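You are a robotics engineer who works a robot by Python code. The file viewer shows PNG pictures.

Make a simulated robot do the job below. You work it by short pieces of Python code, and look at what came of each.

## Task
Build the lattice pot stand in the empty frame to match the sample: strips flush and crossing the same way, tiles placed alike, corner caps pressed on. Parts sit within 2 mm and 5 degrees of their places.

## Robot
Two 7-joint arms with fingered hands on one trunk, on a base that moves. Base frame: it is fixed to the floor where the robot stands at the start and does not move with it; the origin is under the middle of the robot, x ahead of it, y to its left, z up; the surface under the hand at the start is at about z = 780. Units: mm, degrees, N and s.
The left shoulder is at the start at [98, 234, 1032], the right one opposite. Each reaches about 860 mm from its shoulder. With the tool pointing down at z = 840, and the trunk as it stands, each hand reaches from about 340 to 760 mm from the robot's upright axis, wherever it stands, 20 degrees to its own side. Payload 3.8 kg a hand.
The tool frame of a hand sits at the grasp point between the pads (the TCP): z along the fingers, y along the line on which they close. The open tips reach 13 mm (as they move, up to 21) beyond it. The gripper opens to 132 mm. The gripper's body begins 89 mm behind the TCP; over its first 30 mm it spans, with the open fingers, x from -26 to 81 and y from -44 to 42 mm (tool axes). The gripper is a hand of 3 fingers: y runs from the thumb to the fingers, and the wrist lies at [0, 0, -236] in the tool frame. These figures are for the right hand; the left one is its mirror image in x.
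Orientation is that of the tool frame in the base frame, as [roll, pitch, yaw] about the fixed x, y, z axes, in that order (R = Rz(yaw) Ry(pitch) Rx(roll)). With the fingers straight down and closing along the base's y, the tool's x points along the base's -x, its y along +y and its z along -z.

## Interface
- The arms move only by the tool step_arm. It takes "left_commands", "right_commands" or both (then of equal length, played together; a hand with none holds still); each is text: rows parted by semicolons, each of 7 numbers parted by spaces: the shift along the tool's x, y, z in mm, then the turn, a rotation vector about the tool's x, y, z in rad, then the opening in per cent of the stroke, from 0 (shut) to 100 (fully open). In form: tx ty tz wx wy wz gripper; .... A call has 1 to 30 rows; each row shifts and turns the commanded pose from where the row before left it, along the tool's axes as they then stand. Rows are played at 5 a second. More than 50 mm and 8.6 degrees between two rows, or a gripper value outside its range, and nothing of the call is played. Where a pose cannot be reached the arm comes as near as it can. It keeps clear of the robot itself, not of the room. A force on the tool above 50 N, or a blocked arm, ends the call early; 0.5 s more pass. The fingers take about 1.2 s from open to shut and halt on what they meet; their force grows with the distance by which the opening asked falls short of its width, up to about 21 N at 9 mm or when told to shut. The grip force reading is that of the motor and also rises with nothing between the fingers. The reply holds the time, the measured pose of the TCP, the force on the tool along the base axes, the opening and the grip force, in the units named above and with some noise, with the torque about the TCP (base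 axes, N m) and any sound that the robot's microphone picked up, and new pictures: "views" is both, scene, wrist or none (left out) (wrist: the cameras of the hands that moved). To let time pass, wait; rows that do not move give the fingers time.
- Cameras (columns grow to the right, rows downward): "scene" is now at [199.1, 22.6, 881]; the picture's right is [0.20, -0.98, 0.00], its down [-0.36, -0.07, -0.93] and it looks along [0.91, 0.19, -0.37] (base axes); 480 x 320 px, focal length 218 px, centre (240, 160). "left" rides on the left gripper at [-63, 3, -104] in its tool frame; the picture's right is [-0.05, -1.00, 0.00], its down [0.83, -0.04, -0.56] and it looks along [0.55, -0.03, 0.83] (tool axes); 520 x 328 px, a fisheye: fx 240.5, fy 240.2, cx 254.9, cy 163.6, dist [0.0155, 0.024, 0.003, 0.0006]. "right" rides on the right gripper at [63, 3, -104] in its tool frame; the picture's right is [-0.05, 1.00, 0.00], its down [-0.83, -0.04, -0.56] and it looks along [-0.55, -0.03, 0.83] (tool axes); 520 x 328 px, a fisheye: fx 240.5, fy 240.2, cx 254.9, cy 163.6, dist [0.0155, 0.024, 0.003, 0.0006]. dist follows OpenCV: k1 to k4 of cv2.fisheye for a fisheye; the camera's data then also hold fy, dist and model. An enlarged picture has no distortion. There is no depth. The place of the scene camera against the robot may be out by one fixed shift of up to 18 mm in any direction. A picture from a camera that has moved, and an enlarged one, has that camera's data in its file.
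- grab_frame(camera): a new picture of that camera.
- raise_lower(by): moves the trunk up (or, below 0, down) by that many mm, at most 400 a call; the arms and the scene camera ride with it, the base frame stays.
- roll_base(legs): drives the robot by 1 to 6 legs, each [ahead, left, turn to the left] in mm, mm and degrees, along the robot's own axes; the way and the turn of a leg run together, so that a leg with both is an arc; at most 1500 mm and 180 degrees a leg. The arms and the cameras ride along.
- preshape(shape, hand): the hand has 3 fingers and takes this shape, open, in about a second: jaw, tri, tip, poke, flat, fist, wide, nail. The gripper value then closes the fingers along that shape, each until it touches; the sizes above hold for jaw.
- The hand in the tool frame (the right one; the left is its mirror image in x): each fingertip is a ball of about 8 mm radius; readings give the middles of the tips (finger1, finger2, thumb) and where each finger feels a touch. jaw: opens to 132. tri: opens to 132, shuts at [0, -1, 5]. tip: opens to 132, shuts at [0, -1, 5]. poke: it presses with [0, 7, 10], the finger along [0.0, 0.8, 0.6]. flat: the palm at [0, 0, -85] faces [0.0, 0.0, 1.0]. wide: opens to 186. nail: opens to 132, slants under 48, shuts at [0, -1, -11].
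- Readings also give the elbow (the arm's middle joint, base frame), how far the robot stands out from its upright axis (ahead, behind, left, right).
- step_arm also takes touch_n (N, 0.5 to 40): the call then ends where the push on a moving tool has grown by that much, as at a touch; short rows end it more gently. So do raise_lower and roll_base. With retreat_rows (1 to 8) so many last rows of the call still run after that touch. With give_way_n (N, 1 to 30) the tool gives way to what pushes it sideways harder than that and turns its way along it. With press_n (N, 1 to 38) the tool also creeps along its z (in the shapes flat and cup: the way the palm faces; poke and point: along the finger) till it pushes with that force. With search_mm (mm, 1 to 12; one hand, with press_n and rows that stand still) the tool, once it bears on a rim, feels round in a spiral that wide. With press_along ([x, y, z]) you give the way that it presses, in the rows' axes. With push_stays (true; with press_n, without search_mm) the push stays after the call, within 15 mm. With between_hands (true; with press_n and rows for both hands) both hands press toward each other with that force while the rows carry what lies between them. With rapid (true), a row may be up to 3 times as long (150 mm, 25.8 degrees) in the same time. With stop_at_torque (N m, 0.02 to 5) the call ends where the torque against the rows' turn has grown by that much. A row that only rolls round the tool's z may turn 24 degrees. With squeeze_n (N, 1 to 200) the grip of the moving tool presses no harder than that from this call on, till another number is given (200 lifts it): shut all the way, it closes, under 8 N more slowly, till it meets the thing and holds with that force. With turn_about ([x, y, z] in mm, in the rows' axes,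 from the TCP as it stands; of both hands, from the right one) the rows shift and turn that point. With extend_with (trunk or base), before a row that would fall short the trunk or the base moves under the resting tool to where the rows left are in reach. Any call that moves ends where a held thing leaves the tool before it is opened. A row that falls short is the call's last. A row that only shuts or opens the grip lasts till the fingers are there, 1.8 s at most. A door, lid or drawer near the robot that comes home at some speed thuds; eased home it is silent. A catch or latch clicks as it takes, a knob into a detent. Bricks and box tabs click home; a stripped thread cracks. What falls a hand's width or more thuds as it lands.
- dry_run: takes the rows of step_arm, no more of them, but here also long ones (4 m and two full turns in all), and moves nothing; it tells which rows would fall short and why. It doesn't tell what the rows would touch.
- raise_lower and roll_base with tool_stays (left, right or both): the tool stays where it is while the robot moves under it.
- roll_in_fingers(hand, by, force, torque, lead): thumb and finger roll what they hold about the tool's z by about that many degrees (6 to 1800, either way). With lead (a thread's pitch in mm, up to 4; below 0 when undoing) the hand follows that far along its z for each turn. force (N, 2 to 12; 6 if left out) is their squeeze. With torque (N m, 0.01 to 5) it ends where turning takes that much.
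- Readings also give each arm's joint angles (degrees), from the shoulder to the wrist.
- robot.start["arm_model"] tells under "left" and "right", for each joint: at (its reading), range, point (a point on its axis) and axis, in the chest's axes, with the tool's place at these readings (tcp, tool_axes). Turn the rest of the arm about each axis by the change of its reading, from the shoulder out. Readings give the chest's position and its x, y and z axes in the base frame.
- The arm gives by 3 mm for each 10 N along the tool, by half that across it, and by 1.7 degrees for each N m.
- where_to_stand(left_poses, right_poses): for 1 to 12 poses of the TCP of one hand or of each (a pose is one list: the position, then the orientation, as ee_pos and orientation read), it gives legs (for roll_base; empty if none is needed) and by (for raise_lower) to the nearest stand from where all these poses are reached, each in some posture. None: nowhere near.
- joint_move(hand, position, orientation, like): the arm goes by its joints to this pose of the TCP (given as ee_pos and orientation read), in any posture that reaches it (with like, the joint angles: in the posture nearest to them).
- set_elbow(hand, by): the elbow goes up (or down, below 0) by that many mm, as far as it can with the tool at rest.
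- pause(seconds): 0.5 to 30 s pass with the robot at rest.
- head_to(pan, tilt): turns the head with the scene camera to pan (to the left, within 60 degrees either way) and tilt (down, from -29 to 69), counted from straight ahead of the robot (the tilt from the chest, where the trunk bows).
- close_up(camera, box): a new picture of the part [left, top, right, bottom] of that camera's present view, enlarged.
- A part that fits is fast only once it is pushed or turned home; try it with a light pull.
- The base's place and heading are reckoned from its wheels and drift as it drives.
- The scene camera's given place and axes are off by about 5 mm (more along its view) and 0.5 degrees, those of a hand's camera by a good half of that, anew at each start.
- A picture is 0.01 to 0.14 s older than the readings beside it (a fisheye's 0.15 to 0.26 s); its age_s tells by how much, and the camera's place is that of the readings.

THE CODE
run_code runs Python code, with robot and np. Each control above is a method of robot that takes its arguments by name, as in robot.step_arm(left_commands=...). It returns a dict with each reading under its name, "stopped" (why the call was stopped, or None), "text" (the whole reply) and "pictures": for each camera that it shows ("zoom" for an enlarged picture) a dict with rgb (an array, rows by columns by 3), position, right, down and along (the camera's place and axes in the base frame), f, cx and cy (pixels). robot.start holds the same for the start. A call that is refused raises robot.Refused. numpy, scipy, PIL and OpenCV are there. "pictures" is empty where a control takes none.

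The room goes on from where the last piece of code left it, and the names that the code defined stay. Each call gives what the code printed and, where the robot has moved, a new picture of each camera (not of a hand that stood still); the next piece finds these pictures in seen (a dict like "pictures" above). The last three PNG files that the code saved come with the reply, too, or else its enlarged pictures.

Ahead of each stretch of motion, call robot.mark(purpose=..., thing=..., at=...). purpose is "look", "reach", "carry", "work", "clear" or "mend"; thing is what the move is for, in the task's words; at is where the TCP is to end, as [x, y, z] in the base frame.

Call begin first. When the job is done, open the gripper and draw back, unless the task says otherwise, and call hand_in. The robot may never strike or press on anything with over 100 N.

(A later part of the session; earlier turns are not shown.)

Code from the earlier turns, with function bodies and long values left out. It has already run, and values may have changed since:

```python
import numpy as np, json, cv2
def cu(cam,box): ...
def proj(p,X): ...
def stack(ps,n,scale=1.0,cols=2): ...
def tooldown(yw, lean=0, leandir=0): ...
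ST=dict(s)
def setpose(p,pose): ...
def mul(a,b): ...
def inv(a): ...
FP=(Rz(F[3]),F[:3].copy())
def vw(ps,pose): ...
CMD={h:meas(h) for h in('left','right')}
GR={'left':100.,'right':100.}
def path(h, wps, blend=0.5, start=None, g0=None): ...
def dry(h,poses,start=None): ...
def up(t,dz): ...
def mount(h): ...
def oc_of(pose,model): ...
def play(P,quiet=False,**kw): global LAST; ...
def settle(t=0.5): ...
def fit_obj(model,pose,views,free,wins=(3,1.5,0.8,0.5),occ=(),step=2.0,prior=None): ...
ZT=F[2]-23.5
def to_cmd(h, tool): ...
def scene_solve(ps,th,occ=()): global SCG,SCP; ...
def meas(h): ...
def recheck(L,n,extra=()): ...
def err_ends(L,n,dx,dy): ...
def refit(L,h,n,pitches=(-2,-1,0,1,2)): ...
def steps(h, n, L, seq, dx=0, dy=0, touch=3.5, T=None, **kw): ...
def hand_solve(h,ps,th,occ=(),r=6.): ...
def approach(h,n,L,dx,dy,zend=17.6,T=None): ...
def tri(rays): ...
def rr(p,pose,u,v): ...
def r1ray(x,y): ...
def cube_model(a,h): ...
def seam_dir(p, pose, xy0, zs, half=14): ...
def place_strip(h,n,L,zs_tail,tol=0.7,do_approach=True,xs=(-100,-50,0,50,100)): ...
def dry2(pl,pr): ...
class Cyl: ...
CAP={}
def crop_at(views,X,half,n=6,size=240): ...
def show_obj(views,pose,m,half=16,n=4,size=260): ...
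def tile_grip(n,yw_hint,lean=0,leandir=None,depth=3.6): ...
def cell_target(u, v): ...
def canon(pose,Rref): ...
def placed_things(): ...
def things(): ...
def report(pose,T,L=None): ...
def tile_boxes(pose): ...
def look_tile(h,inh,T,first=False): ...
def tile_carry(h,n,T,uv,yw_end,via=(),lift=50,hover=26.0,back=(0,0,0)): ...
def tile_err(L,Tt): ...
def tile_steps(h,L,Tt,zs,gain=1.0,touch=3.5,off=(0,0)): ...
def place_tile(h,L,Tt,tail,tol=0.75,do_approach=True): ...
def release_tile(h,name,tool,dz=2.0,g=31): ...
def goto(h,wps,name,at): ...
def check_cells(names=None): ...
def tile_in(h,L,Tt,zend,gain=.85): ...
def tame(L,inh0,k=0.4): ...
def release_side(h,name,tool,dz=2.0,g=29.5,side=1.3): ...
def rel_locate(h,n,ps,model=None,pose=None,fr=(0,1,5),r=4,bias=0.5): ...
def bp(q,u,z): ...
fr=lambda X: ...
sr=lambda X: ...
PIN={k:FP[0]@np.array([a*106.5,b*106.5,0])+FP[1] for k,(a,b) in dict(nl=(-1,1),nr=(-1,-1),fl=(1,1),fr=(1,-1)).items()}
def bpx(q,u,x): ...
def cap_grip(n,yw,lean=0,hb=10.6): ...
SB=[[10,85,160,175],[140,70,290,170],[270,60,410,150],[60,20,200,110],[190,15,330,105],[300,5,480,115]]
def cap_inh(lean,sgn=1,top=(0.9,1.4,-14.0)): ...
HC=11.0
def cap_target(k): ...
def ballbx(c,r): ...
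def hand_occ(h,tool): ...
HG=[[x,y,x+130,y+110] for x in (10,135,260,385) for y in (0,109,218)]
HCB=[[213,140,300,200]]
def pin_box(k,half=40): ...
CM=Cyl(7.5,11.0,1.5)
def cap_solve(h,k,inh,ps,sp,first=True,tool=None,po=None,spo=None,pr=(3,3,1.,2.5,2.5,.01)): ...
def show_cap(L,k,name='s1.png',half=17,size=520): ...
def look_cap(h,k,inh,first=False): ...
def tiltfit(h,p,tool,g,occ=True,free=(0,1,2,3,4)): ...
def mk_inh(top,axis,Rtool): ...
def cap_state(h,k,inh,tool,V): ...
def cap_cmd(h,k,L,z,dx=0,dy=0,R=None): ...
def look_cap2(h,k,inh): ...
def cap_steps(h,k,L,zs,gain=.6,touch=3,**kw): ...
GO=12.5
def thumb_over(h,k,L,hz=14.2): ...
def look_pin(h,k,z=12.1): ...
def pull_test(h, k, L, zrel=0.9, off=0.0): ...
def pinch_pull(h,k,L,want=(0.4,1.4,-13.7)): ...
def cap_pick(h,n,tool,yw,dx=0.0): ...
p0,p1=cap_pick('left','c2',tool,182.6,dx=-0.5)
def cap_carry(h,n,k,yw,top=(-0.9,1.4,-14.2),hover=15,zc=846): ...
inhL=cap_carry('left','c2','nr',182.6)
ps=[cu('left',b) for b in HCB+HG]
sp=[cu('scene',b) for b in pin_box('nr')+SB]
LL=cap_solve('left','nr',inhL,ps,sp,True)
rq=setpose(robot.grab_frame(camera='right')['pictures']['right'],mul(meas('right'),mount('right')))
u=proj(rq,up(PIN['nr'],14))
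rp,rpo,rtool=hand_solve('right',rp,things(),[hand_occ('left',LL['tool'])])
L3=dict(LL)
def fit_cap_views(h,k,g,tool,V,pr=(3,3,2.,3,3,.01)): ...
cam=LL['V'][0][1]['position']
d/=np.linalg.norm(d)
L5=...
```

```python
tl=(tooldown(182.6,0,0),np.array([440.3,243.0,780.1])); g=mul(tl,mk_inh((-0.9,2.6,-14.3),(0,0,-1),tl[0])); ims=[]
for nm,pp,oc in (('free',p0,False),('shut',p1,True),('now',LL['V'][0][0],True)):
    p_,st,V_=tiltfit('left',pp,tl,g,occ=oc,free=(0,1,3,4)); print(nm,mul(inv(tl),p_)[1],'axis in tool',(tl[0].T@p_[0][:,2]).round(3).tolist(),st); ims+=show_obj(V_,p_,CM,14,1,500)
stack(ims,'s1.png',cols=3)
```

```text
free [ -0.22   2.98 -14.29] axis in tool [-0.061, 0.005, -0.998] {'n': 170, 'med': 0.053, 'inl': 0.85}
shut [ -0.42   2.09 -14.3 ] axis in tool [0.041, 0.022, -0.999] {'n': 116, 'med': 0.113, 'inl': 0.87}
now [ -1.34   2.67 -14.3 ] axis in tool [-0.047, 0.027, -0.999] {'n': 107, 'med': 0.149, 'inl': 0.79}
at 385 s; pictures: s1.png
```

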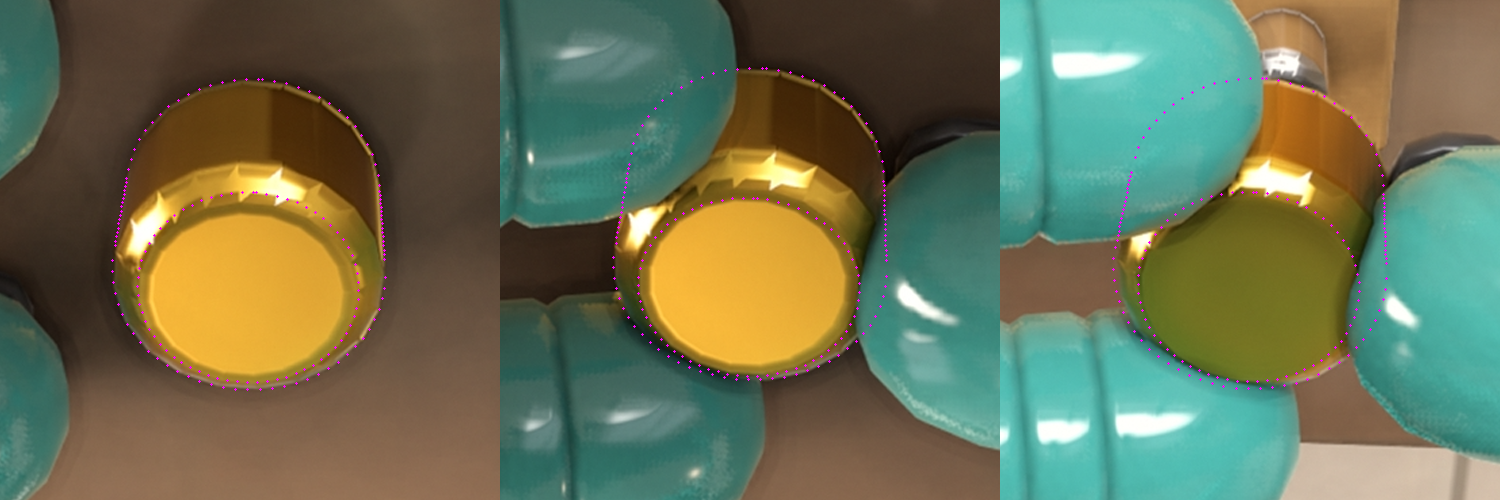

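```python
def fit_cap_pos(h,k,inh,tool,V,free=(0,1,2)):
    occ=[hand_occ(h,tool)]+[oc_of(*x) for x in placed_things()]
    p_,st=fit_obj(CM,mul(tool,inh),V,list(free),occ=occ,wins=(1.5,1.,.7,.5),step=1.)
    i_=mul(inv(tool),p_); print('  cap',st,'in tool',i_[1]); return cap_state(h,k,i_,tool,V)
for z0,x0 in ((-14.3,-1.4),(-13,-0.5)):
    L5=fit_cap_pos('left','nr',mk_inh((x0,2.7,z0),(0,.035,-1),LL['tool'][0]),LL['tool'],L3['V'])
show_cap(L5,'nr',half=20)
```

```text
cap {'n': 151, 'med': 0.209, 'inl': 0.69} in tool [  0.5    2.52 -12.  ]
  rel: top [-2.32  1.39 13.92] tilt [-2.25  0.55 -0.01] BOTTOM [-2.42  0.96 13.93]
  cap {'n': 157, 'med': 0.222, 'inl': 0.66} in tool [  0.46   2.52 -12.02]
  rel: top [-2.27  1.4  13.94] tilt [-2.25  0.55 -0.01] BOTTOM [-2.38  0.96 13.94]
at 385 s; pictures: s1.png
```

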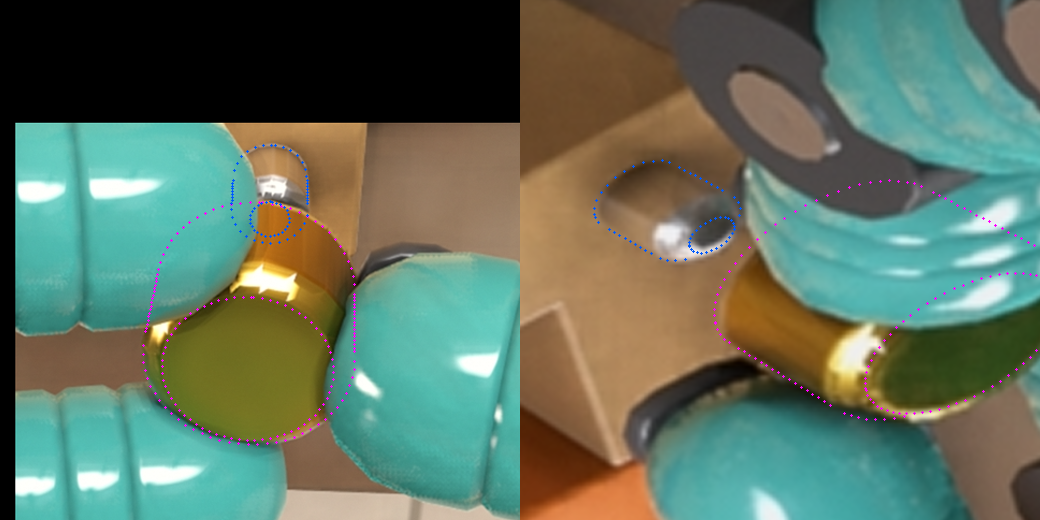

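```python
def right_view(k,ltool):
    rq=setpose(robot.grab_frame(camera='right')['pictures']['right'],mul(meas('right'),mount('right'))); u=proj(rq,up(PIN[k],12))
    rp=[cu('right',[u[0]-43,u[1]-30,u[0]+44,u[1]+30])]+[cu('right',b) for b in HG]
    rp,rpo,rtool=hand_solve('right',rp,things(),[hand_occ('left',ltool)]); return vw(rp[:1],rpo)
HCB=[[213,120,300,195]]
def look_cap3(h,k,inh,second='right',fit=True):
    ps=[cu(h,b) for b in HCB+HG]; ps,po,tool=hand_solve(h,ps,placed_things()); print('  reading',meas(h)[1])
    if second=='right': V2=right_view(k,tool)
    else:
        sp=[cu('scene',b) for b in pin_box(k)+SB]; sp,spo=scene_solve(sp,placed_things(),[hand_occ(h,tool)]); V2=vw(sp[:1],spo)
    L=cap_state(h,k,inh,tool,vw(ps[:1],po)+V2)
    if fit: L=fit_cap_pos(h,k,inh,tool,L['V'])
    show_cap(L,k,half=18); return L
LL=L5; LL['b']=LL['b']
A=cap_cmd('left','nr',LL,12.5,-0.3,0.15); B=cap_cmd('left','nr',LL,9.8,-0.3,0.15)
r=play({'left':path('left',[(*A,None,12,10),(*B,None,12)],blend=0.2)}); settle(); LL=look_cap3('left','nr',LL['inh'])
```

```text
left: t=386.3 pos [ 343.91 -133.14  813.6 ] (meas-cmd [-2.79  1.17 -2.32], rot [-0.05 -0.15 -0.2 ]) yaw -177.6 F [0.0, 0.2, 0.4] T [0.0, -0.02, 0.02] grip 3.7 12.1N q [111.8, 12.4, -73.1, 100.4, -96.9, 95.8, 23.2]
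  left tool [ 345.82 -134.01  815.02] vs cmd [-0.88  0.3  -0.9 ] rot [-0.29  0.73 -0.17] vs reading [ 3.66  1.17 -1.08] [-0.79  0.3   0.03] {'n': 1596, 'med': 0.209, 'inl': 0.64}
  reading [ 343.81 -133.14  813.6 ]
  right tool [ 501.36 -292.82  902.54] vs cmd [ 1.36 -2.82 -2.46] rot [ 0.31 -0.05  0.11] vs reading [ 0.18 -1.51 -1.98] [-0.04  0.06 -0.06] {'n': 1246, 'med': 0.153, 'inl': 0.67}
  rel: top [-1.13  0.49  8.9 ] tilt [-0.01  0.19 -0.03] BOTTOM [-1.16  0.49  8.9 ]
  cap {'n': 164, 'med': 0.203, 'inl': 0.67} in tool [  0.5    2.39 -12.13]
  rel: top [-1.17  0.36  9.01] tilt [-0.01  0.19 -0.03] BOTTOM [-1.21  0.36  9.01]
at 387 s; pictures: scene, left, s1.png
```

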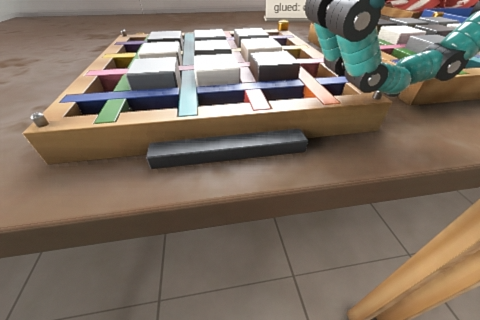

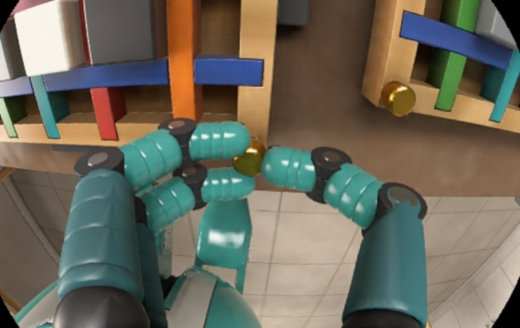

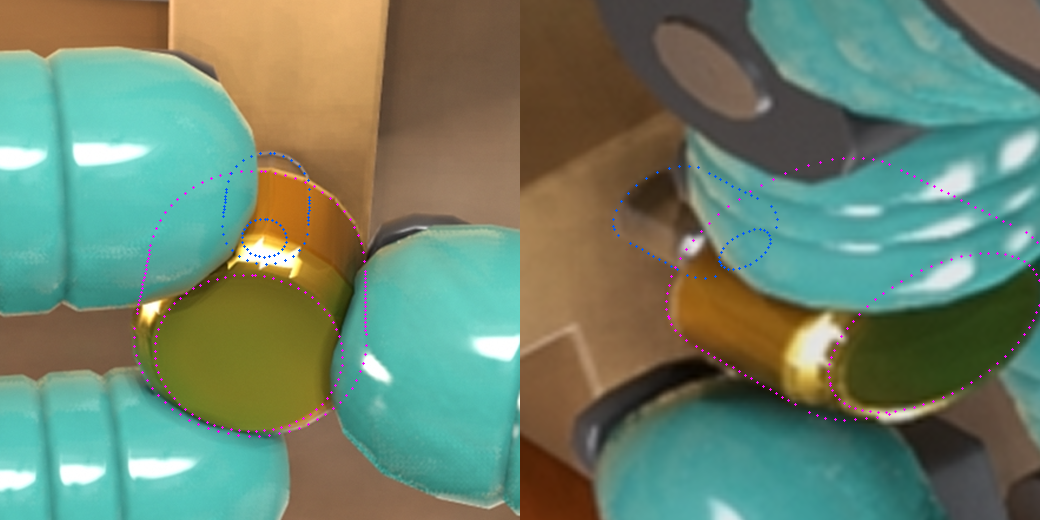

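```python
robot.mark(purpose='work',thing='corner cap',at=[float(v) for v in cap_cmd('left','nr',LL,0.5)[1]])
LL0=LL; fL=to_cmd('left',LL['tool']); 
r=cap_steps('left','nr',LL,[8.9,8.6,7.6,6.6,5.6,4.5,3.3,2.0,0.8,0.0],gain=.9,touch=6,squeeze_n=14); LL=look_cap3('left','nr',LL['inh'])
```

```text
left: t=389.3 pos [ 345.31 -134.54  805.  ] (meas-cmd [-1.61 -0.26 -1.02], rot [-0.05 -0.36 -0.33]) yaw -177.7 F [-0.4, 0.3, -0.1] T [-0.01, 0.0, 0.01] grip 2.7 14.3N q [111.3, 12.2, -74.0, 100.2, -98.1, 95.2, 23.2]
  F [-0.2, 0.4, 0.2] tips [[-11.9, 10.4, -11.8], [12.3, 4.5, -11.2], [0.2, -11.1, -11.9]] touch [[-7.4, 6.1, -9.2], [5.5, 5.6, -11.6], [-1.5, -4.3, -10.9]] []
  left tool [ 346.56 -134.87  805.96] vs cmd [-0.36 -0.59 -0.05] rot [-0.18  0.07 -0.28] vs reading [2.39 0.71 0.56] [-0.4   0.05 -0.  ] {'n': 1388, 'med': 0.204, 'inl': 0.64}
  reading [ 345.41 -134.54  804.9 ]
  right tool [ 501.35 -292.79  902.45] vs cmd [ 1.35 -2.79 -2.55] rot [ 0.34 -0.04  0.11] vs reading [ 0.18 -1.43 -2.18] [-0.06  0.09 -0.05] {'n': 1097, 'med': 0.133, 'inl': 0.69}
  rel: top [-0.65 -0.56 -0.06] tilt [ 0.08 -0.66 -0.11] BOTTOM [-0.52 -0.54 -0.06]
  cap {'n': 140, 'med': 0.174, 'inl': 0.63} in tool [  0.28   2.86 -12.75]
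  rel: top [-0.43 -0.11  0.59] tilt [ 0.08 -0.66 -0.11] BOTTOM [-0.3  -0.1   0.59]
at 390 s; pictures: scene, left, s1.png
```

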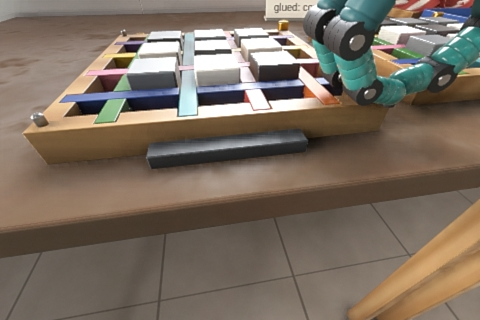

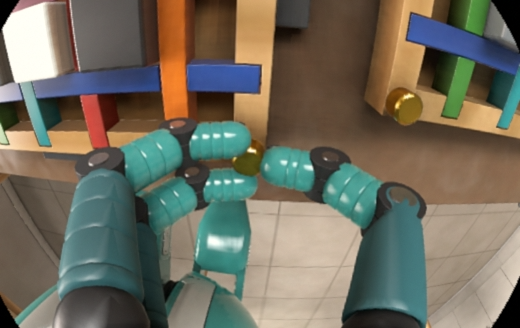

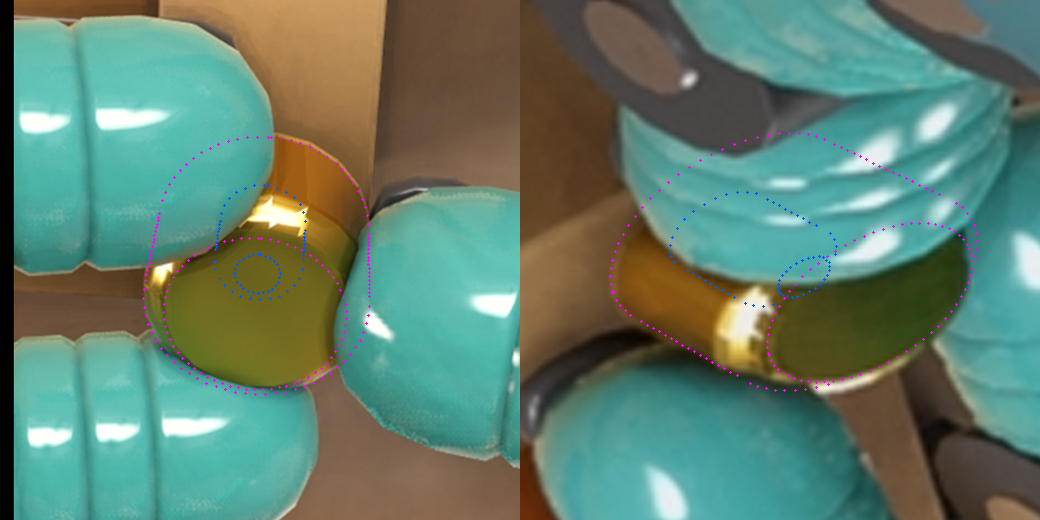

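```python
def heard(r): return [l for l in r['text'].split('\n') if l.startswith('heard')]
def thumb_press(h,k,top):
    Rc,tc=CMD[h]; nail=np.array([0.1,-13.4,-2.2]); t1=up(tc+Rc@(np.array(top)-nail),0)   # nail just on the top
    robot.mark(purpose='work',thing='corner cap',at=[float(v) for v in up(t1,-2)])
    P=[(Rc,tc,GO*.6),(Rc,up(tc,.3),GO),(Rc,up(tc,1.),GO)]
    P+=path(h,[(Rc,np.r_[tc[:2],t1[2]+4],GO,50),(Rc,up(t1,3.5),GO,45),(Rc,up(t1,1),GO,15)],blend=.25,start=P[-1][:2],g0=GO)
    r=play({h:P}); print('  F',ST[h+'_wrist_force'],ST[h+'_fingertips'],ST.get(h+'_touch')); return t1,tc
def press_on(h,t1,z0,z1):
    Rc=CMD[h][0]; n=int(np.ceil((z1-z0)/2.0)); r=play({h:[(Rc,up(t1,-z),GO) for z in np.linspace(z0,z1,n+1)[1:]]+[(Rc,up(t1,-z1),GO)]})
    print('  F',ST[h+'_wrist_force'],ST[h+'_fingertips'],ST.get(h+'_touch'),heard(r)); return bool(heard(r))
t1,tcap=thumb_press('left','nr',(-0.9,2.6,-14.3)); settle(); LP=look_pin('left','nr')
```

```text
left: t=392.9 pos [ 345.41 -117.54  817.  ] (meas-cmd [-1.64  1.21 -2.75], rot [-0.05 -0.36 -0.33]) yaw -177.7 F [-0.7, -0.4, 0.4] T [-0.02, 0.01, -0.01] grip 16.7 0.2N q [111.5, 15.1, -72.7, 103.9, -96.6, 96.3, 24.1]
  F [-0.7, -0.4, 0.4] [[-12.0, 16.3, -10.9], [11.1, 16.6, -11.1], [0.5, -17.6, -12.5]] [[-7.4, 6.1, -9.2], [5.5, 5.6, -11.6], [-1.5, -4.3, -10.9]]
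  left tool [ 347.09 -118.59  818.92] vs cmd [ 0.05  0.16 -0.83] rot [-0.21  0.11 -0.31] vs reading [2.8  0.53 0.86] [-0.33  0.13  0.04] {'n': 1826, 'med': 0.199, 'inl': 0.65}
  scene [215.79 -20.66 876.86] {'n': 3343, 'med': 0.169, 'inl': 0.78}
  nail tip rel pin [ 0.68  1.65 13.96]
at 393 s; pictures: scene, left, s1.png
```

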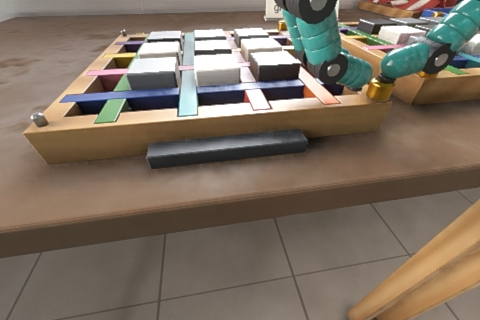

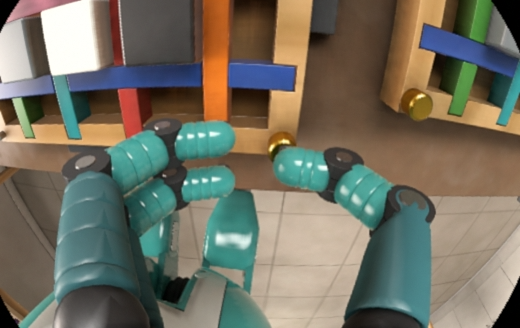

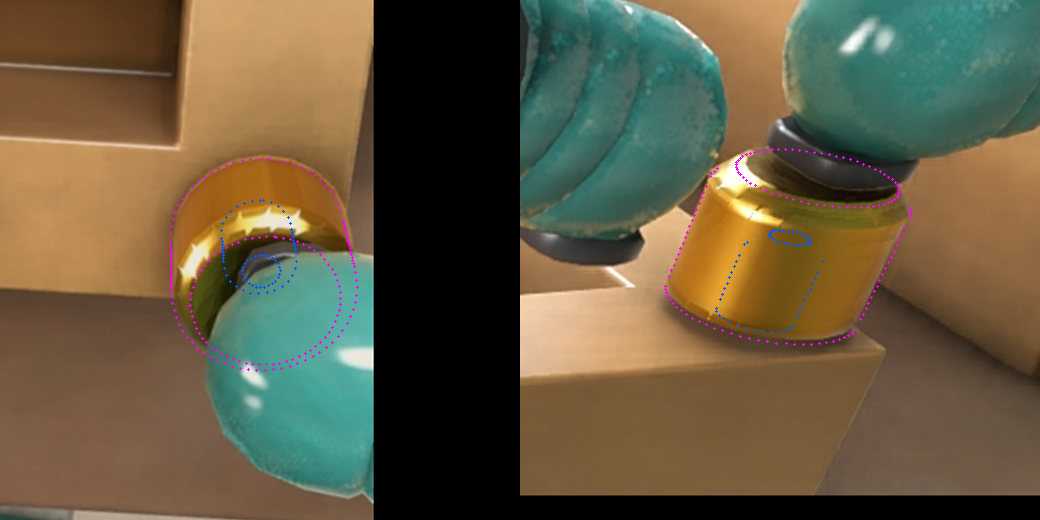

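```python
def press_home(h,t1,z=15):
    ok=press_on(h,t1,-1,z)
    while not ok and ST[h+'_wrist_force'][2]<30 and z<26:
        ok=press_on(h,t1,z,z+3); z+=3
    return ok,z
ok,z=press_home('left',t1); settle(); LP=look_pin('left','nr',11.0)
```

```text
NOTE ['heard: snap']
  left: t=395.7 pos [ 345.91 -121.04  811.4 ] (meas-cmd [-1.14 -2.29  7.65], rot [-1.15 -0.31 -0.45]) yaw -177.8 F [1.0, -3.0, 26.1] T [-0.38, -0.07, 0.02] grip 17.9 0.0N q [110.8, 15.1, -73.1, 103.8, -97.7, 95.1, 23.6]
  F [1.0, -3.0, 26.1] [[-12.0, 16.3, -10.9], [11.1, 16.6, -11.1], [0.2, -15.3, -15.8]] [None, None, [-0.1, -14.4, -6.7]] ['heard: snap']
  left tool [ 346.99 -121.19  814.1 ] vs cmd [-0.05 -2.44 10.35] rot [-1.33  0.18 -0.56] vs reading [ 2.14  0.71 -0.77] [-0.5   0.07  0.11] {'n': 1607, 'med': 0.188, 'inl': 0.65}
  scene [214.86 -20.38 877.27] {'n': 3113, 'med': 0.164, 'inl': 0.78}
  nail tip rel pin [ 0.63  1.69 10.12]
at 396 s; pictures: scene, left, s1.png
```

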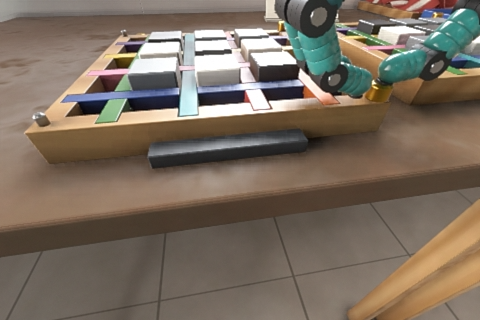

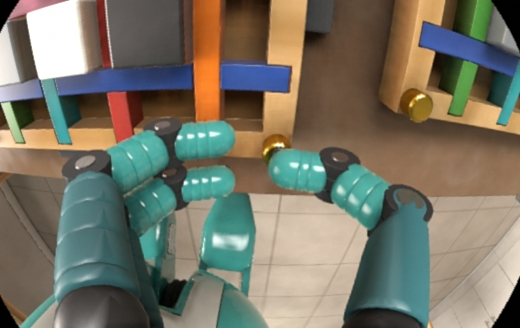

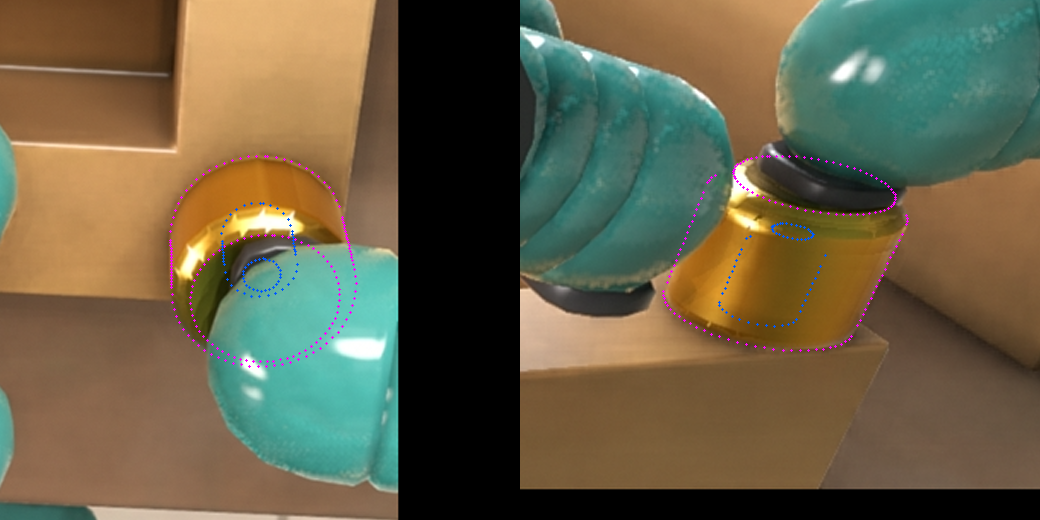

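```python
def regrip_pull(h,k,t1,tcap):
    Rc,tc=CMD[h]; robot.mark(purpose='work',thing='corner cap',at=[float(v) for v in tcap])
    P=path(h,[(Rc,up(t1,3.5),GO,45),(Rc,np.r_[tcap[:2],t1[2]+3.5],GO,45),(Rc,up(tcap,2),GO,45),(Rc,tcap,GO,15)],blend=.25)
    P+=[(Rc,tcap,GO*.5),(Rc,tcap,0),(Rc,tcap,0)]
    r=play({h:P},squeeze_n=10); f0=ST[h+'_wrist_force'][2]; print('  held',ST[h+'_wrist_force'],ST[h+'_fingertips'],ST.get(h+'_touch'))
    z=float(np.clip((f0+3.0)/1.5,1.5,3.5))
    r=play({h:[(Rc,up(tcap,z*u),0) for u in (.35,.7,1,1,1)]}); print('  pulled',ST[h+'_wrist_force'],ST[h+'_fingertips'],ST.get(h+'_touch'),heard(r)); settle()
regrip_pull('left','nr',t1,tcap); LP=look_pin('left','nr',11.0)
```

```text
NOTE ['left_mean force: [0.21, -0.38, 0.04]', 'right_mean force: [0.27, -0.17, -0.14]']
  left: t=399.7 pos [ 346.01 -133.94  804.4 ] (meas-cmd [-0.91  0.34 -1.62], rot [ 0.13  0.05 -0.53]) yaw -177.9 F [0.7, -0.7, -1.0] T [0.03, 0.0, -0.02] grip 7.6 7.2N q [111.4, 12.2, -74.1, 100.0, -97.7, 95.2, 23.0]
  held [0.7, -0.7, -1.0] [[-13.2, 11.3, -10.9], [11.7, 10.5, -12.2], [-0.6, -13.5, -13.4]] [[-6.0, 7.3, -8.7], [6.3, 5.6, -11.9], [-0.8, -6.0, -12.5]]
  NOTE ['left_mean force: [0.23, -2.19, -0.26]', 'right_mean force: [0.38, 0.12, -0.12]']
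  left: t=400.8 pos [ 346.11 -133.74  804.7 ] (meas-cmd [-0.81  0.54 -2.82], rot [ 0.24 -0.15 -0.53]) yaw -177.9 F [-0.5, -1.6, 0.3] T [0.0, -0.01, -0.04] grip 6.0 8.3N q [111.4, 12.3, -74.0, 100.1, -97.6, 95.2, 23.0]
  pulled [-0.5, -1.6, 0.3] [[-13.2, 11.3, -10.9], [12.1, 9.0, -12.0], [-0.2, -11.8, -13.2]] [[-6.0, 6.1, -6.4], [6.2, 5.5, -11.6], [-0.9, -6.3, -12.4]] []
  left tool [ 346.79 -133.99  806.62] vs cmd [-0.14  0.29 -0.9 ] rot [-0.01  0.61 -0.25] vs reading [ 3.09  0.92 -0.55] [-0.6   0.14 -0.12] {'n': 1424, 'med': 0.196, 'inl': 0.68}
  scene [215.7  -20.79 876.83] {'n': 3428, 'med': 0.171, 'inl': 0.77}
  nail tip rel pin [-0.08 -8.22  1.44]
at 401 s; pictures: scene, left, s1.png
```

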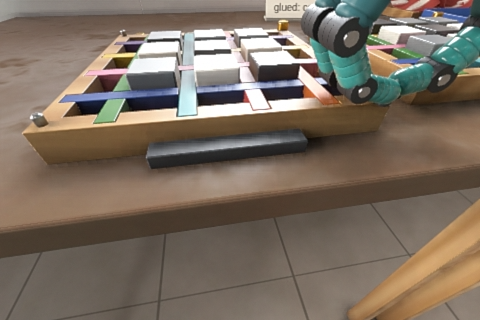

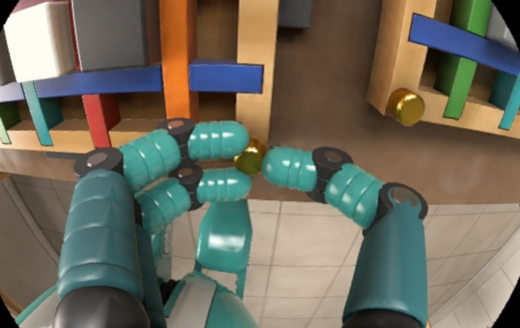

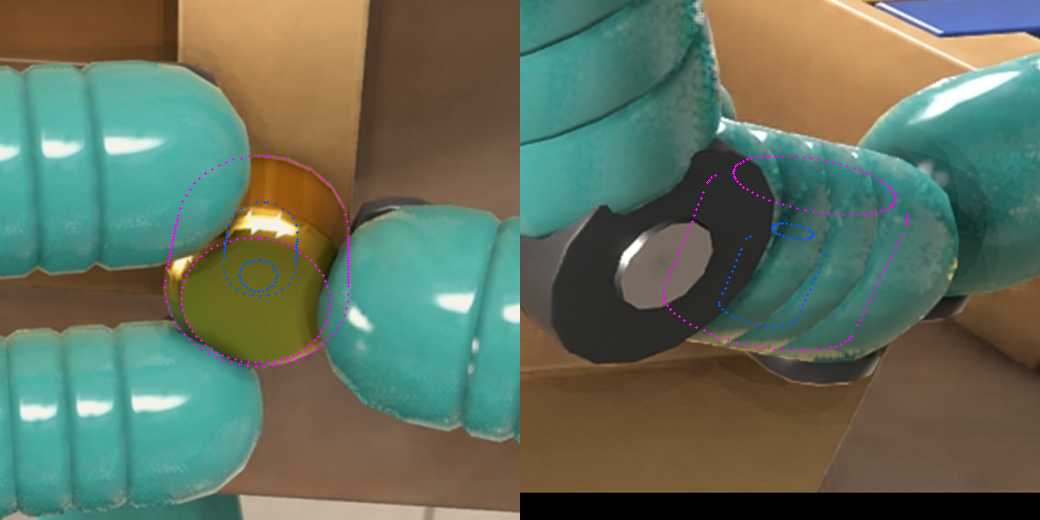

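```python
Rc,tc=CMD['left']
r=play({'left':[(Rc,up(tc,z),0) for z in (.7,1.4,2.0,2.0,2.0)]}); print(ST['left_wrist_force'],ST['left_fingertips'],ST.get('left_touch'),heard(r)); settle(); LP=look_pin('left','nr',11.0)
```

```text
NOTE ['left_mean force: [1.8, -1.67, -2.85]', 'right_mean force: [-0.05, 0.11, 0.37]']
  left: t=402.5 pos [ 345.51 -132.54  805.  ] (meas-cmd [-1.41  1.74 -4.52], rot [ 0.24 -0.15 -0.53]) yaw -177.9 F [2.3, -0.7, -2.0] T [0.0, 0.0, -0.02] grip 4.8 9.8N q [111.4, 12.2, -74.0, 100.0, -97.6, 95.3, 23.1]
[2.3, -0.7, -2.0] [[-13.2, 11.3, -10.9], [11.8, 7.9, -12.2], [0.3, -12.1, -12.1]] [[-6.7, 5.7, -6.2], [5.9, 4.9, -9.7], [-1.4, -5.9, -10.2]] []
  left tool [ 346.89 -134.31  807.36] vs cmd [-0.03 -0.04 -2.15] rot [-0.06  0.67 -0.19] vs reading [3.79 0.02 0.14] [-0.76  0.31 -0.04] {'n': 1439, 'med': 0.189, 'inl': 0.68}
  scene [215.96 -20.79 876.79] {'n': 3449, 'med': 0.163, 'inl': 0.77}
  nail tip rel pin [ 0.02 -8.55  2.19]
at 403 s; pictures: scene, s1.png
```

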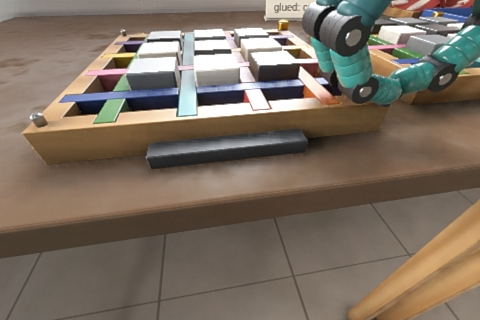

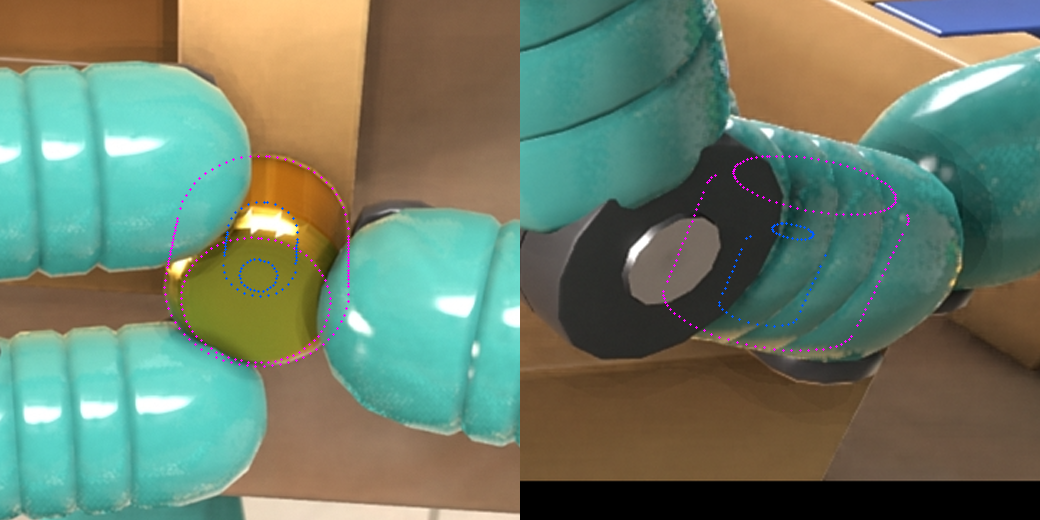

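```python
def release_to(h,n,yw,zc=846,go=17):
    Rc,tc=CMD[h]; T=cap_grip(n,yw,0,hb=8.6)
    robot.mark(purpose='reach',thing='corner cap',at=[float(v) for v in T[1]])
    P0=[(Rc,up(tc,-1.5),GO*.5),(Rc,up(tc,-2),GO),(Rc,up(tc,-1),GO*1.2)]
    P=path(h,[(Rc,np.r_[tc[:2],zc-6],go,90),(T[0],np.r_[T[1][:2],zc],go,230),(T[0],up(T[1],30),go,90),(T[0],up(T[1],20),go,40)],start=P0[-1][:2],g0=P0[-1][2])
    d=dry(h,P[::2]+P[-1:]); print(d,len(P)); assert 'every' in d
    r=play({h:P0+P}); settle()
    ps=[cu(h,[208,105,302,180])]; CAP[n],tool,V=rel_locate(h,n,ps,CM,CAP[n],(0,1),bias=-1.5)
    print(ST[h+'_fingertips'], mul(inv(tool),CAP[n])[1]); return tool,V
tool,V=release_to('left','c1',187)
stack(show_obj(V,CAP['c1'],CM,22,1,600)+[cu('scene',[335,50,455,130])],'s1.png',cols=2)
```

```text
every row is in reach 19
  left: t=408.4 pos [423.51 380.16 801.6 ] (meas-cmd [ 2.2  -0.03  0.68], rot [ 0.36 -0.46 -0.5 ]) yaw -173.5 F [-0.3, 0.4, -0.8] T [0.05, 0.03, -0.01] grip 21.2 0.1N q [73.4, 103.9, -58.9, 123.6, -87.3, 71.1, -41.6]
   c1 [421.15 382.41 794.72] 0.0 moved [0.07 0.33 0.  ] tool [423.   380.   802.86] vs cmd [ 1.69 -0.19  1.94] free z -3.2 {'n': 170, 'med': 0.145, 'inl': 0.68}
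[[-12.0, 18.8, -10.8], [11.5, 19.1, -10.3], [0.2, -19.9, -12.1]] [1.62 2.54 8.15]
at 409 s; pictures: scene, left, s1.png
```

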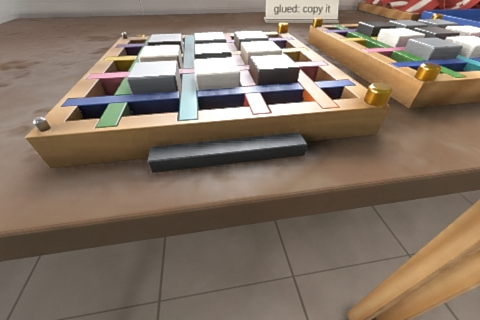

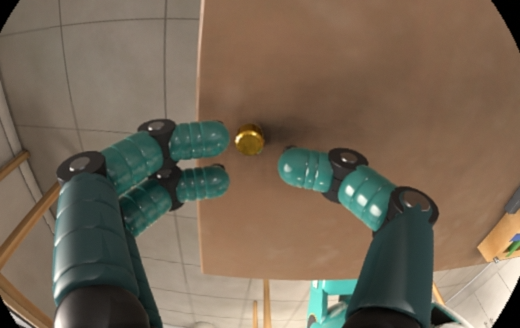

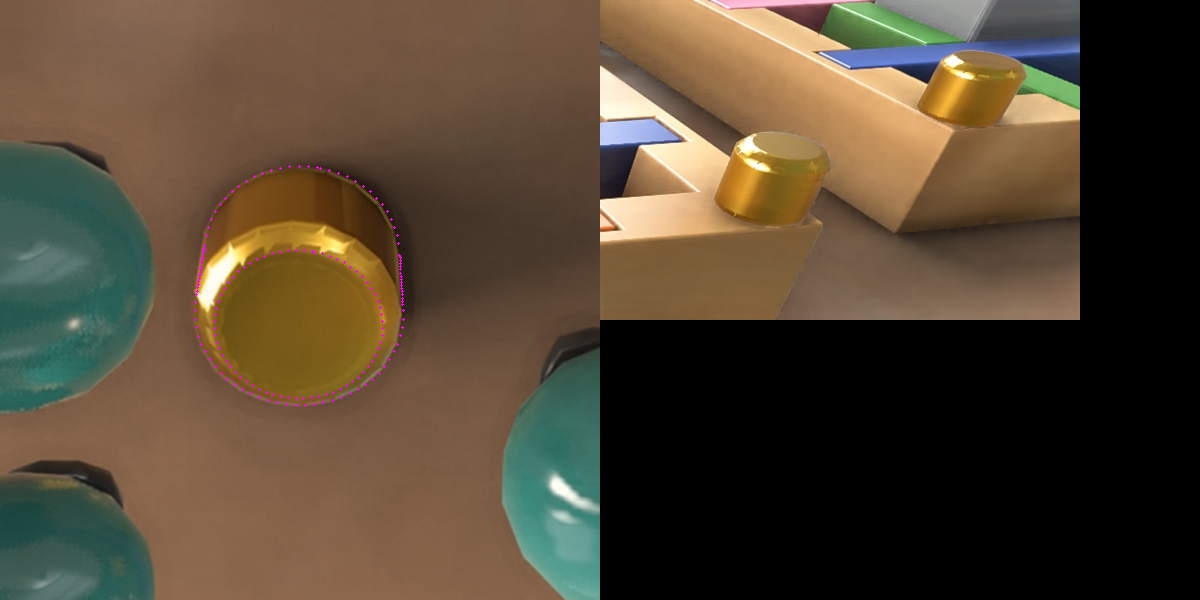

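```python
def cap_pick(h,n,tool,yw,dx=0.0):
    T=cap_grip(n,yw,0,hb=8.6); f=to_cmd(h,(CMD[h][0],tool[1])); Tc=f((T[0],T[1]+T[0]@[dx,0,0])); g=GR[h]
    P=[(Tc[0],up(Tc[1],z),g) for z in (15,10,6.5,4,2.6,1.3,0,-1.2,-2.4,-3.6,-4.8)]
    r=play({h:P},touch_n=2.2); print('  ',ST[h+'_fingertips'],ST.get(h+'_touch'),ST[h+'_wrist_force'])
    assert r['stopped'] and meas(h)[1][2]<ZT-1.5
    Rc=Tc[0]; tc=meas(h)[1]; CMD[h]=(Rc,tc)
    p0=cu(h,HCB[0])
    r=play({h:[(Rc,tc,0)]*3},squeeze_n=6,press_n=2.5); settle(); print('  ',ST[h+'_fingertips'],ST.get(h+'_touch'),ST[h+'_wrist_force'],meas(h)[1])
    CMD[h]=(Rc,meas(h)[1]); p1=cu(h,HCB[0]); stack([p0,p1],'s1.png'); return p0,p1
p0,p1=cap_pick('left','c1',tool,187,dx=0)
```

```text
NOTE ["stopped in row 8 (left hand): the force on the tool changed by as much as was asked; the commanded pose now lies on the row's line, as far along as the tool got"]
  STOPPED stopped in row 8 (left hand): the force on the tool changed by as much as was asked; the commanded pose now lies on the row's line, as far along as the tool got
  left: t=411.2 pos [423.11 380.46 780.6 ] (meas-cmd [ 1.73 -0.06  4.48], rot [ 0.36 -0.46 -0.5 ]) yaw -173.5 F [-1.0, 0.0, 1.8] T [-0.06, -0.01, 0.0] grip 22.0 0.1N q [71.3, 102.3, -60.0, 123.0, -90.1, 68.8, -40.9]
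   [[-12.0, 18.8, -10.8], [11.5, 19.1, -10.3], [0.2, -19.9, -12.1]] [None, None, [0.1, -19.9, -3.7]] [-1.0, 0.0, 1.8]
  NOTE ['left_mean force: [0.31, 0.41, 2.76]', 'right_mean force: [-0.1, 0.11, 0.1]']
  left: t=413.3 pos [423.21 380.46 780.3 ] (meas-cmd [ 0.1  0.  -0.3], rot [ 0.36 -0.46 -0.5 ]) yaw -173.5 F [0.0, 0.5, 2.7] T [0.01, 0.03, -0.01] grip 6.1 6.4N q [71.3, 102.2, -60.0, 122.9, -90.2, 68.9, -40.8]
   [[-11.8, 6.8, -11.5], [12.8, 10.5, -11.0], [0.5, -13.1, -12.3]] [[-5.9, 4.7, -11.1], [8.1, 6.4, -5.9], [0.2, -6.5, -12.5]] [0.3, 0.3, 3.1] [423.11 380.56 780.5 ]
at 414 s; pictures: scene, left, s1.png
```

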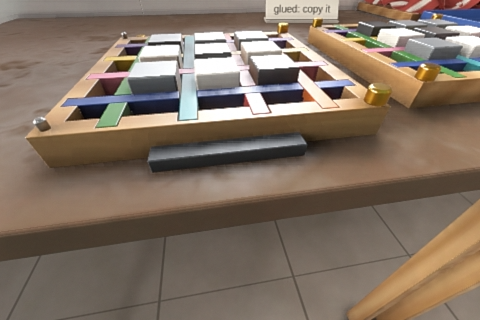

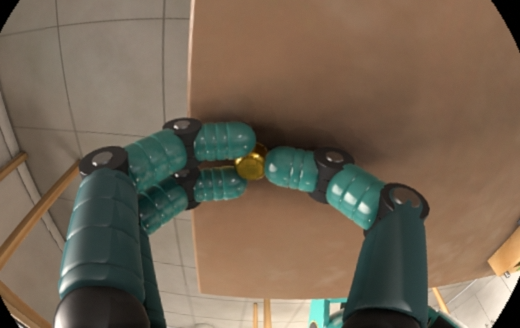

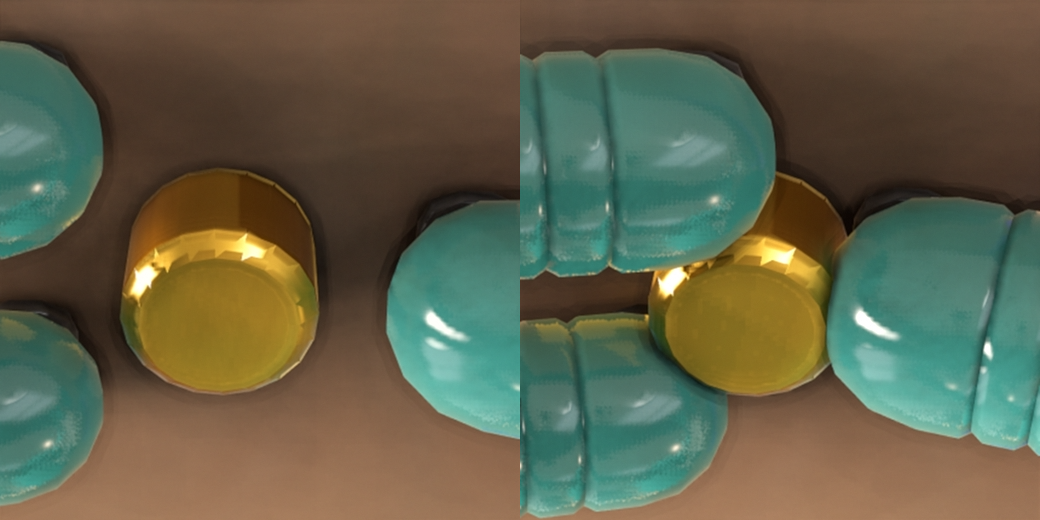

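```python
inhL=cap_carry('left','c1','nl',195,top=(1.2,2.2,-13.6),zc=842)
inhL=mk_inh((1.2,2.2,-13.6),(0,.04,-1),CMD['left'][0])
LL=look_cap3('left','nl',inhL,second='scene')
```

```text
every row is in reach 15
  left: t=417.9 pos [334.71  78.16 817.  ] (meas-cmd [-3.74 -0.43 -2.62], rot [ 0.08 -0.29 -0.2 ]) yaw -165.2 F [-1.1, 0.4, 0.3] T [0.0, 0.01, 0.02] grip 3.2 11.2N q [95.8, 49.3, -64.7, 138.7, -96.8, 97.8, 33.6]
   [[-11.8, 6.8, -11.5], [12.7, 9.7, -11.8], [-0.2, -12.2, -12.3]] [[-6.3, 3.2, -11.3], [6.6, 5.7, -10.6], [1.3, -6.3, -11.9]]
  left tool [336.69  78.04 818.49] vs cmd [-1.76 -0.56 -1.12] rot [ 0.49  0.02 -0.36] vs reading [ 1.68 -0.55  1.65] [-0.07 -0.36 -0.13] {'n': 1960, 'med': 0.241, 'inl': 0.6}
  reading [334.61  78.26 817.  ]
  scene [216.12 -20.85 878.5 ] {'n': 3778, 'med': 0.165, 'inl': 0.76}
  rel: top [-1.77 -0.58 13.89] tilt [-1.75 -0.49 -0.36] BOTTOM [-1.68 -0.92 13.9 ]
  cap {'n': 153, 'med': 0.14, 'inl': 0.83} in tool [  1.39   2.09 -12.71]
  rel: top [-1.93 -0.72 12.99] tilt [-1.75 -0.49 -0.36] BOTTOM [-1.84 -1.06 13.  ]
at 418 s; pictures: scene, left, s1.png
```

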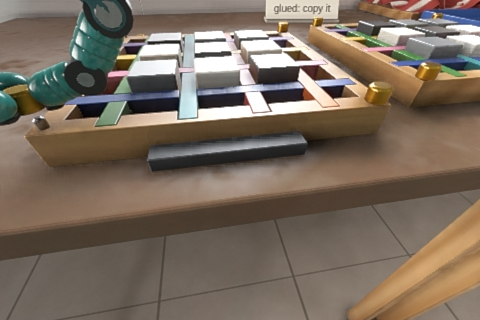

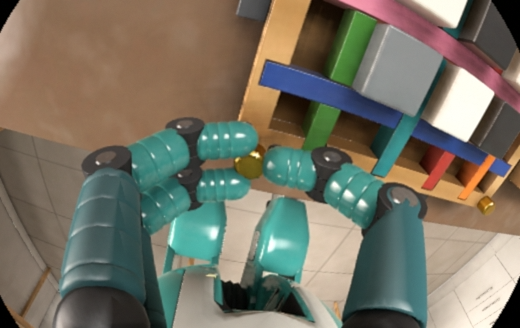

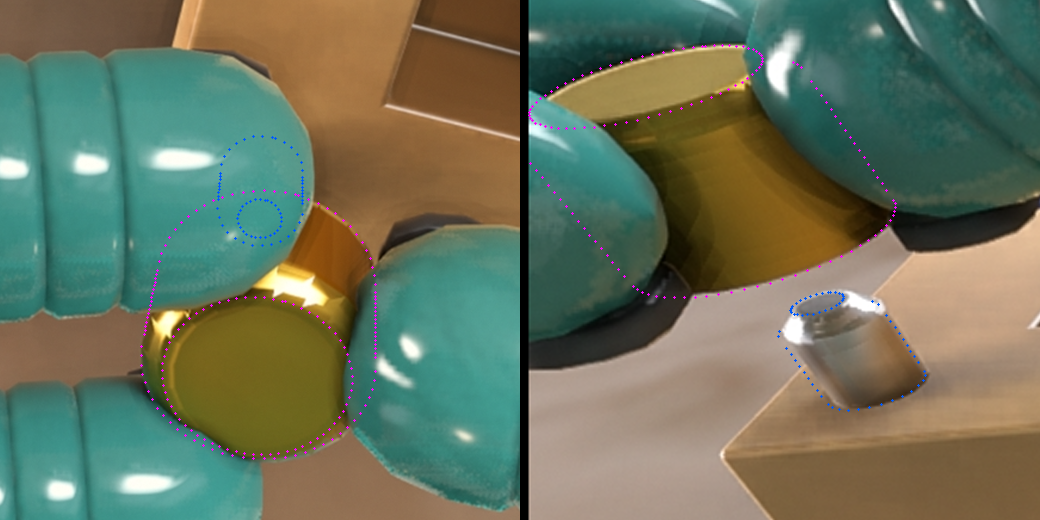

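```python
LL=fit_cap_views('left','nl',LL['pose'],LL['tool'],LL['V'],pr=(3,3,2.,1.5,1.5,.01))
A=cap_cmd('left','nl',LL,12,-0.1,-0.25); B=cap_cmd('left','nl',LL,9.8,-0.1,-0.25)
r=play({'left':path('left',[(*A,None,12,10),(*B,None,12)],blend=0.2)}); settle(); LL=look_cap3('left','nl',LL['inh'],second='scene')
```

```text
cap {'n': 152, 'med': 0.098, 'inl': 0.83} in tool [  1.25   2.13 -12.71] axis [-0.02  0.05 -1.  ]
  rel: top [-1.81 -0.65 13.  ] tilt [-2.73  0.44 -0.37] BOTTOM [-1.89 -1.18 13.01]
  left: t=419.6 pos [338.71  79.96 813.  ] (meas-cmd [ 0.25  0.82 -2.24], rot [ 0.2  -0.23 -0.44]) yaw -165.1 F [0.1, 0.3, 0.4] T [0.01, -0.01, -0.01] grip 3.3 11.0N q [96.8, 47.6, -66.3, 137.2, -96.8, 99.9, 34.2]
  left tool [339.82  79.48 815.24] vs cmd [ 1.37  0.34 -0.  ] rot [ 0.5   0.22 -0.81] vs reading [ 3.96  1.47 -0.19] [-0.2  -0.34  0.06] {'n': 1815, 'med': 0.24, 'inl': 0.6}
  reading [338.71  79.86 813.5 ]
  scene [216.13 -20.76 878.5 ] {'n': 3567, 'med': 0.164, 'inl': 0.76}
  rel: top [1.33 0.04 9.81] tilt [ 0.02  0.18 -0.45] BOTTOM [1.3  0.04 9.81]
  cap {'n': 154, 'med': 0.082, 'inl': 0.83} in tool [  1.16   2.25 -13.08]
  rel: top [ 1.39  0.15 10.19] tilt [ 0.02  0.18 -0.45] BOTTOM [ 1.36  0.15 10.19]
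at 420 s; pictures: scene, left, s1.png
```

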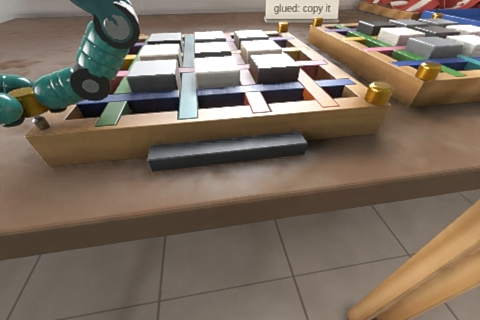

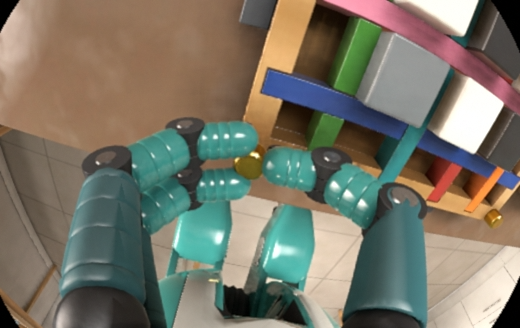

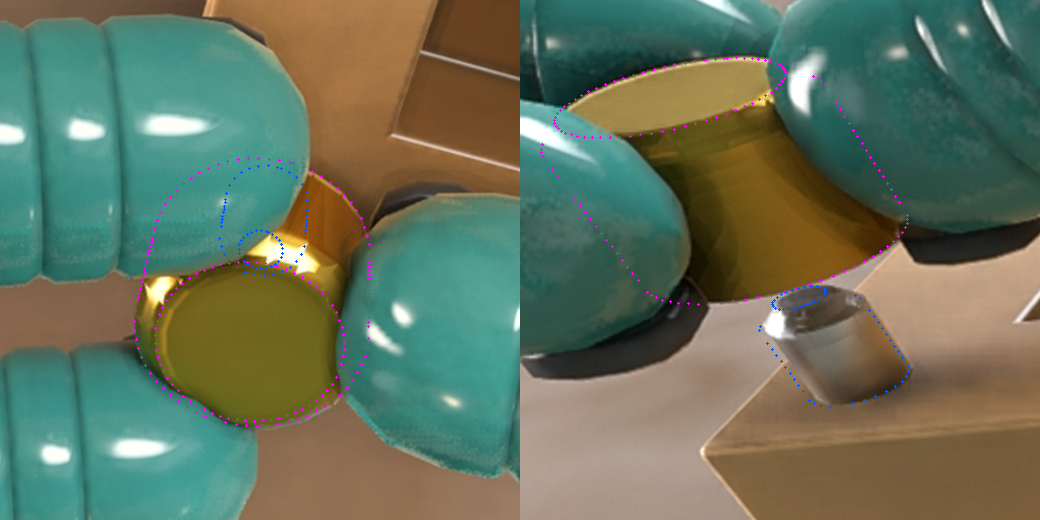

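```python
robot.mark(purpose='work',thing='corner cap',at=[float(v) for v in cap_cmd('left','nl',LL,0.5)[1]])
LL['b']=LL['b']+[-.15,.2,0]
r=cap_steps('left','nl',LL,[9.6,8.7,7.7,6.7,5.7,4.6,3.4,2.1,1.0,0.3],gain=.8,touch=6,squeeze_n=14); LL=look_cap3('left','nl',LL['inh'],second='scene')
```

```text
left: t=422.6 pos [337.21  79.66 804.6 ] (meas-cmd [-1.52  0.3  -0.76], rot [ 0.31 -0.02 -0.59]) yaw -164.8 F [1.1, 0.1, 2.8] T [0.01, 0.01, 0.01] grip 2.7 13.9N q [95.7, 47.2, -67.3, 137.1, -98.6, 99.5, 34.6]
  F [1.1, 0.7, 3.1] tips [[-12.5, 5.7, -10.5], [12.8, 8.4, -11.1], [-0.5, -10.8, -12.8]] touch [[-7.6, 4.5, -11.5], [7.2, 6.3, -10.9], [-0.2, -5.7, -12.1]] []
  left tool [338.42  79.21 805.27] vs cmd [-0.31 -0.16 -0.09] rot [ 0.46  0.78 -0.76] vs reading [ 2.99 -0.09 -0.33] [-0.64 -0.47  0.06] {'n': 1658, 'med': 0.193, 'inl': 0.7}
  reading [337.11  79.56 804.5 ]
  scene [215.93 -20.7  878.67] {'n': 3379, 'med': 0.151, 'inl': 0.78}
  rel: top [ 0.05 -0.07  0.23] tilt [-0.01  0.56  0.05] BOTTOM [-0.05 -0.07  0.23]
  cap {'n': 147, 'med': 0.109, 'inl': 0.9} in tool [  0.98   2.5  -13.89]
  rel: top [0.18 0.17 1.05] tilt [-0.01  0.56  0.05] BOTTOM [0.08 0.17 1.05]
at 423 s; pictures: scene, left, s1.png
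```

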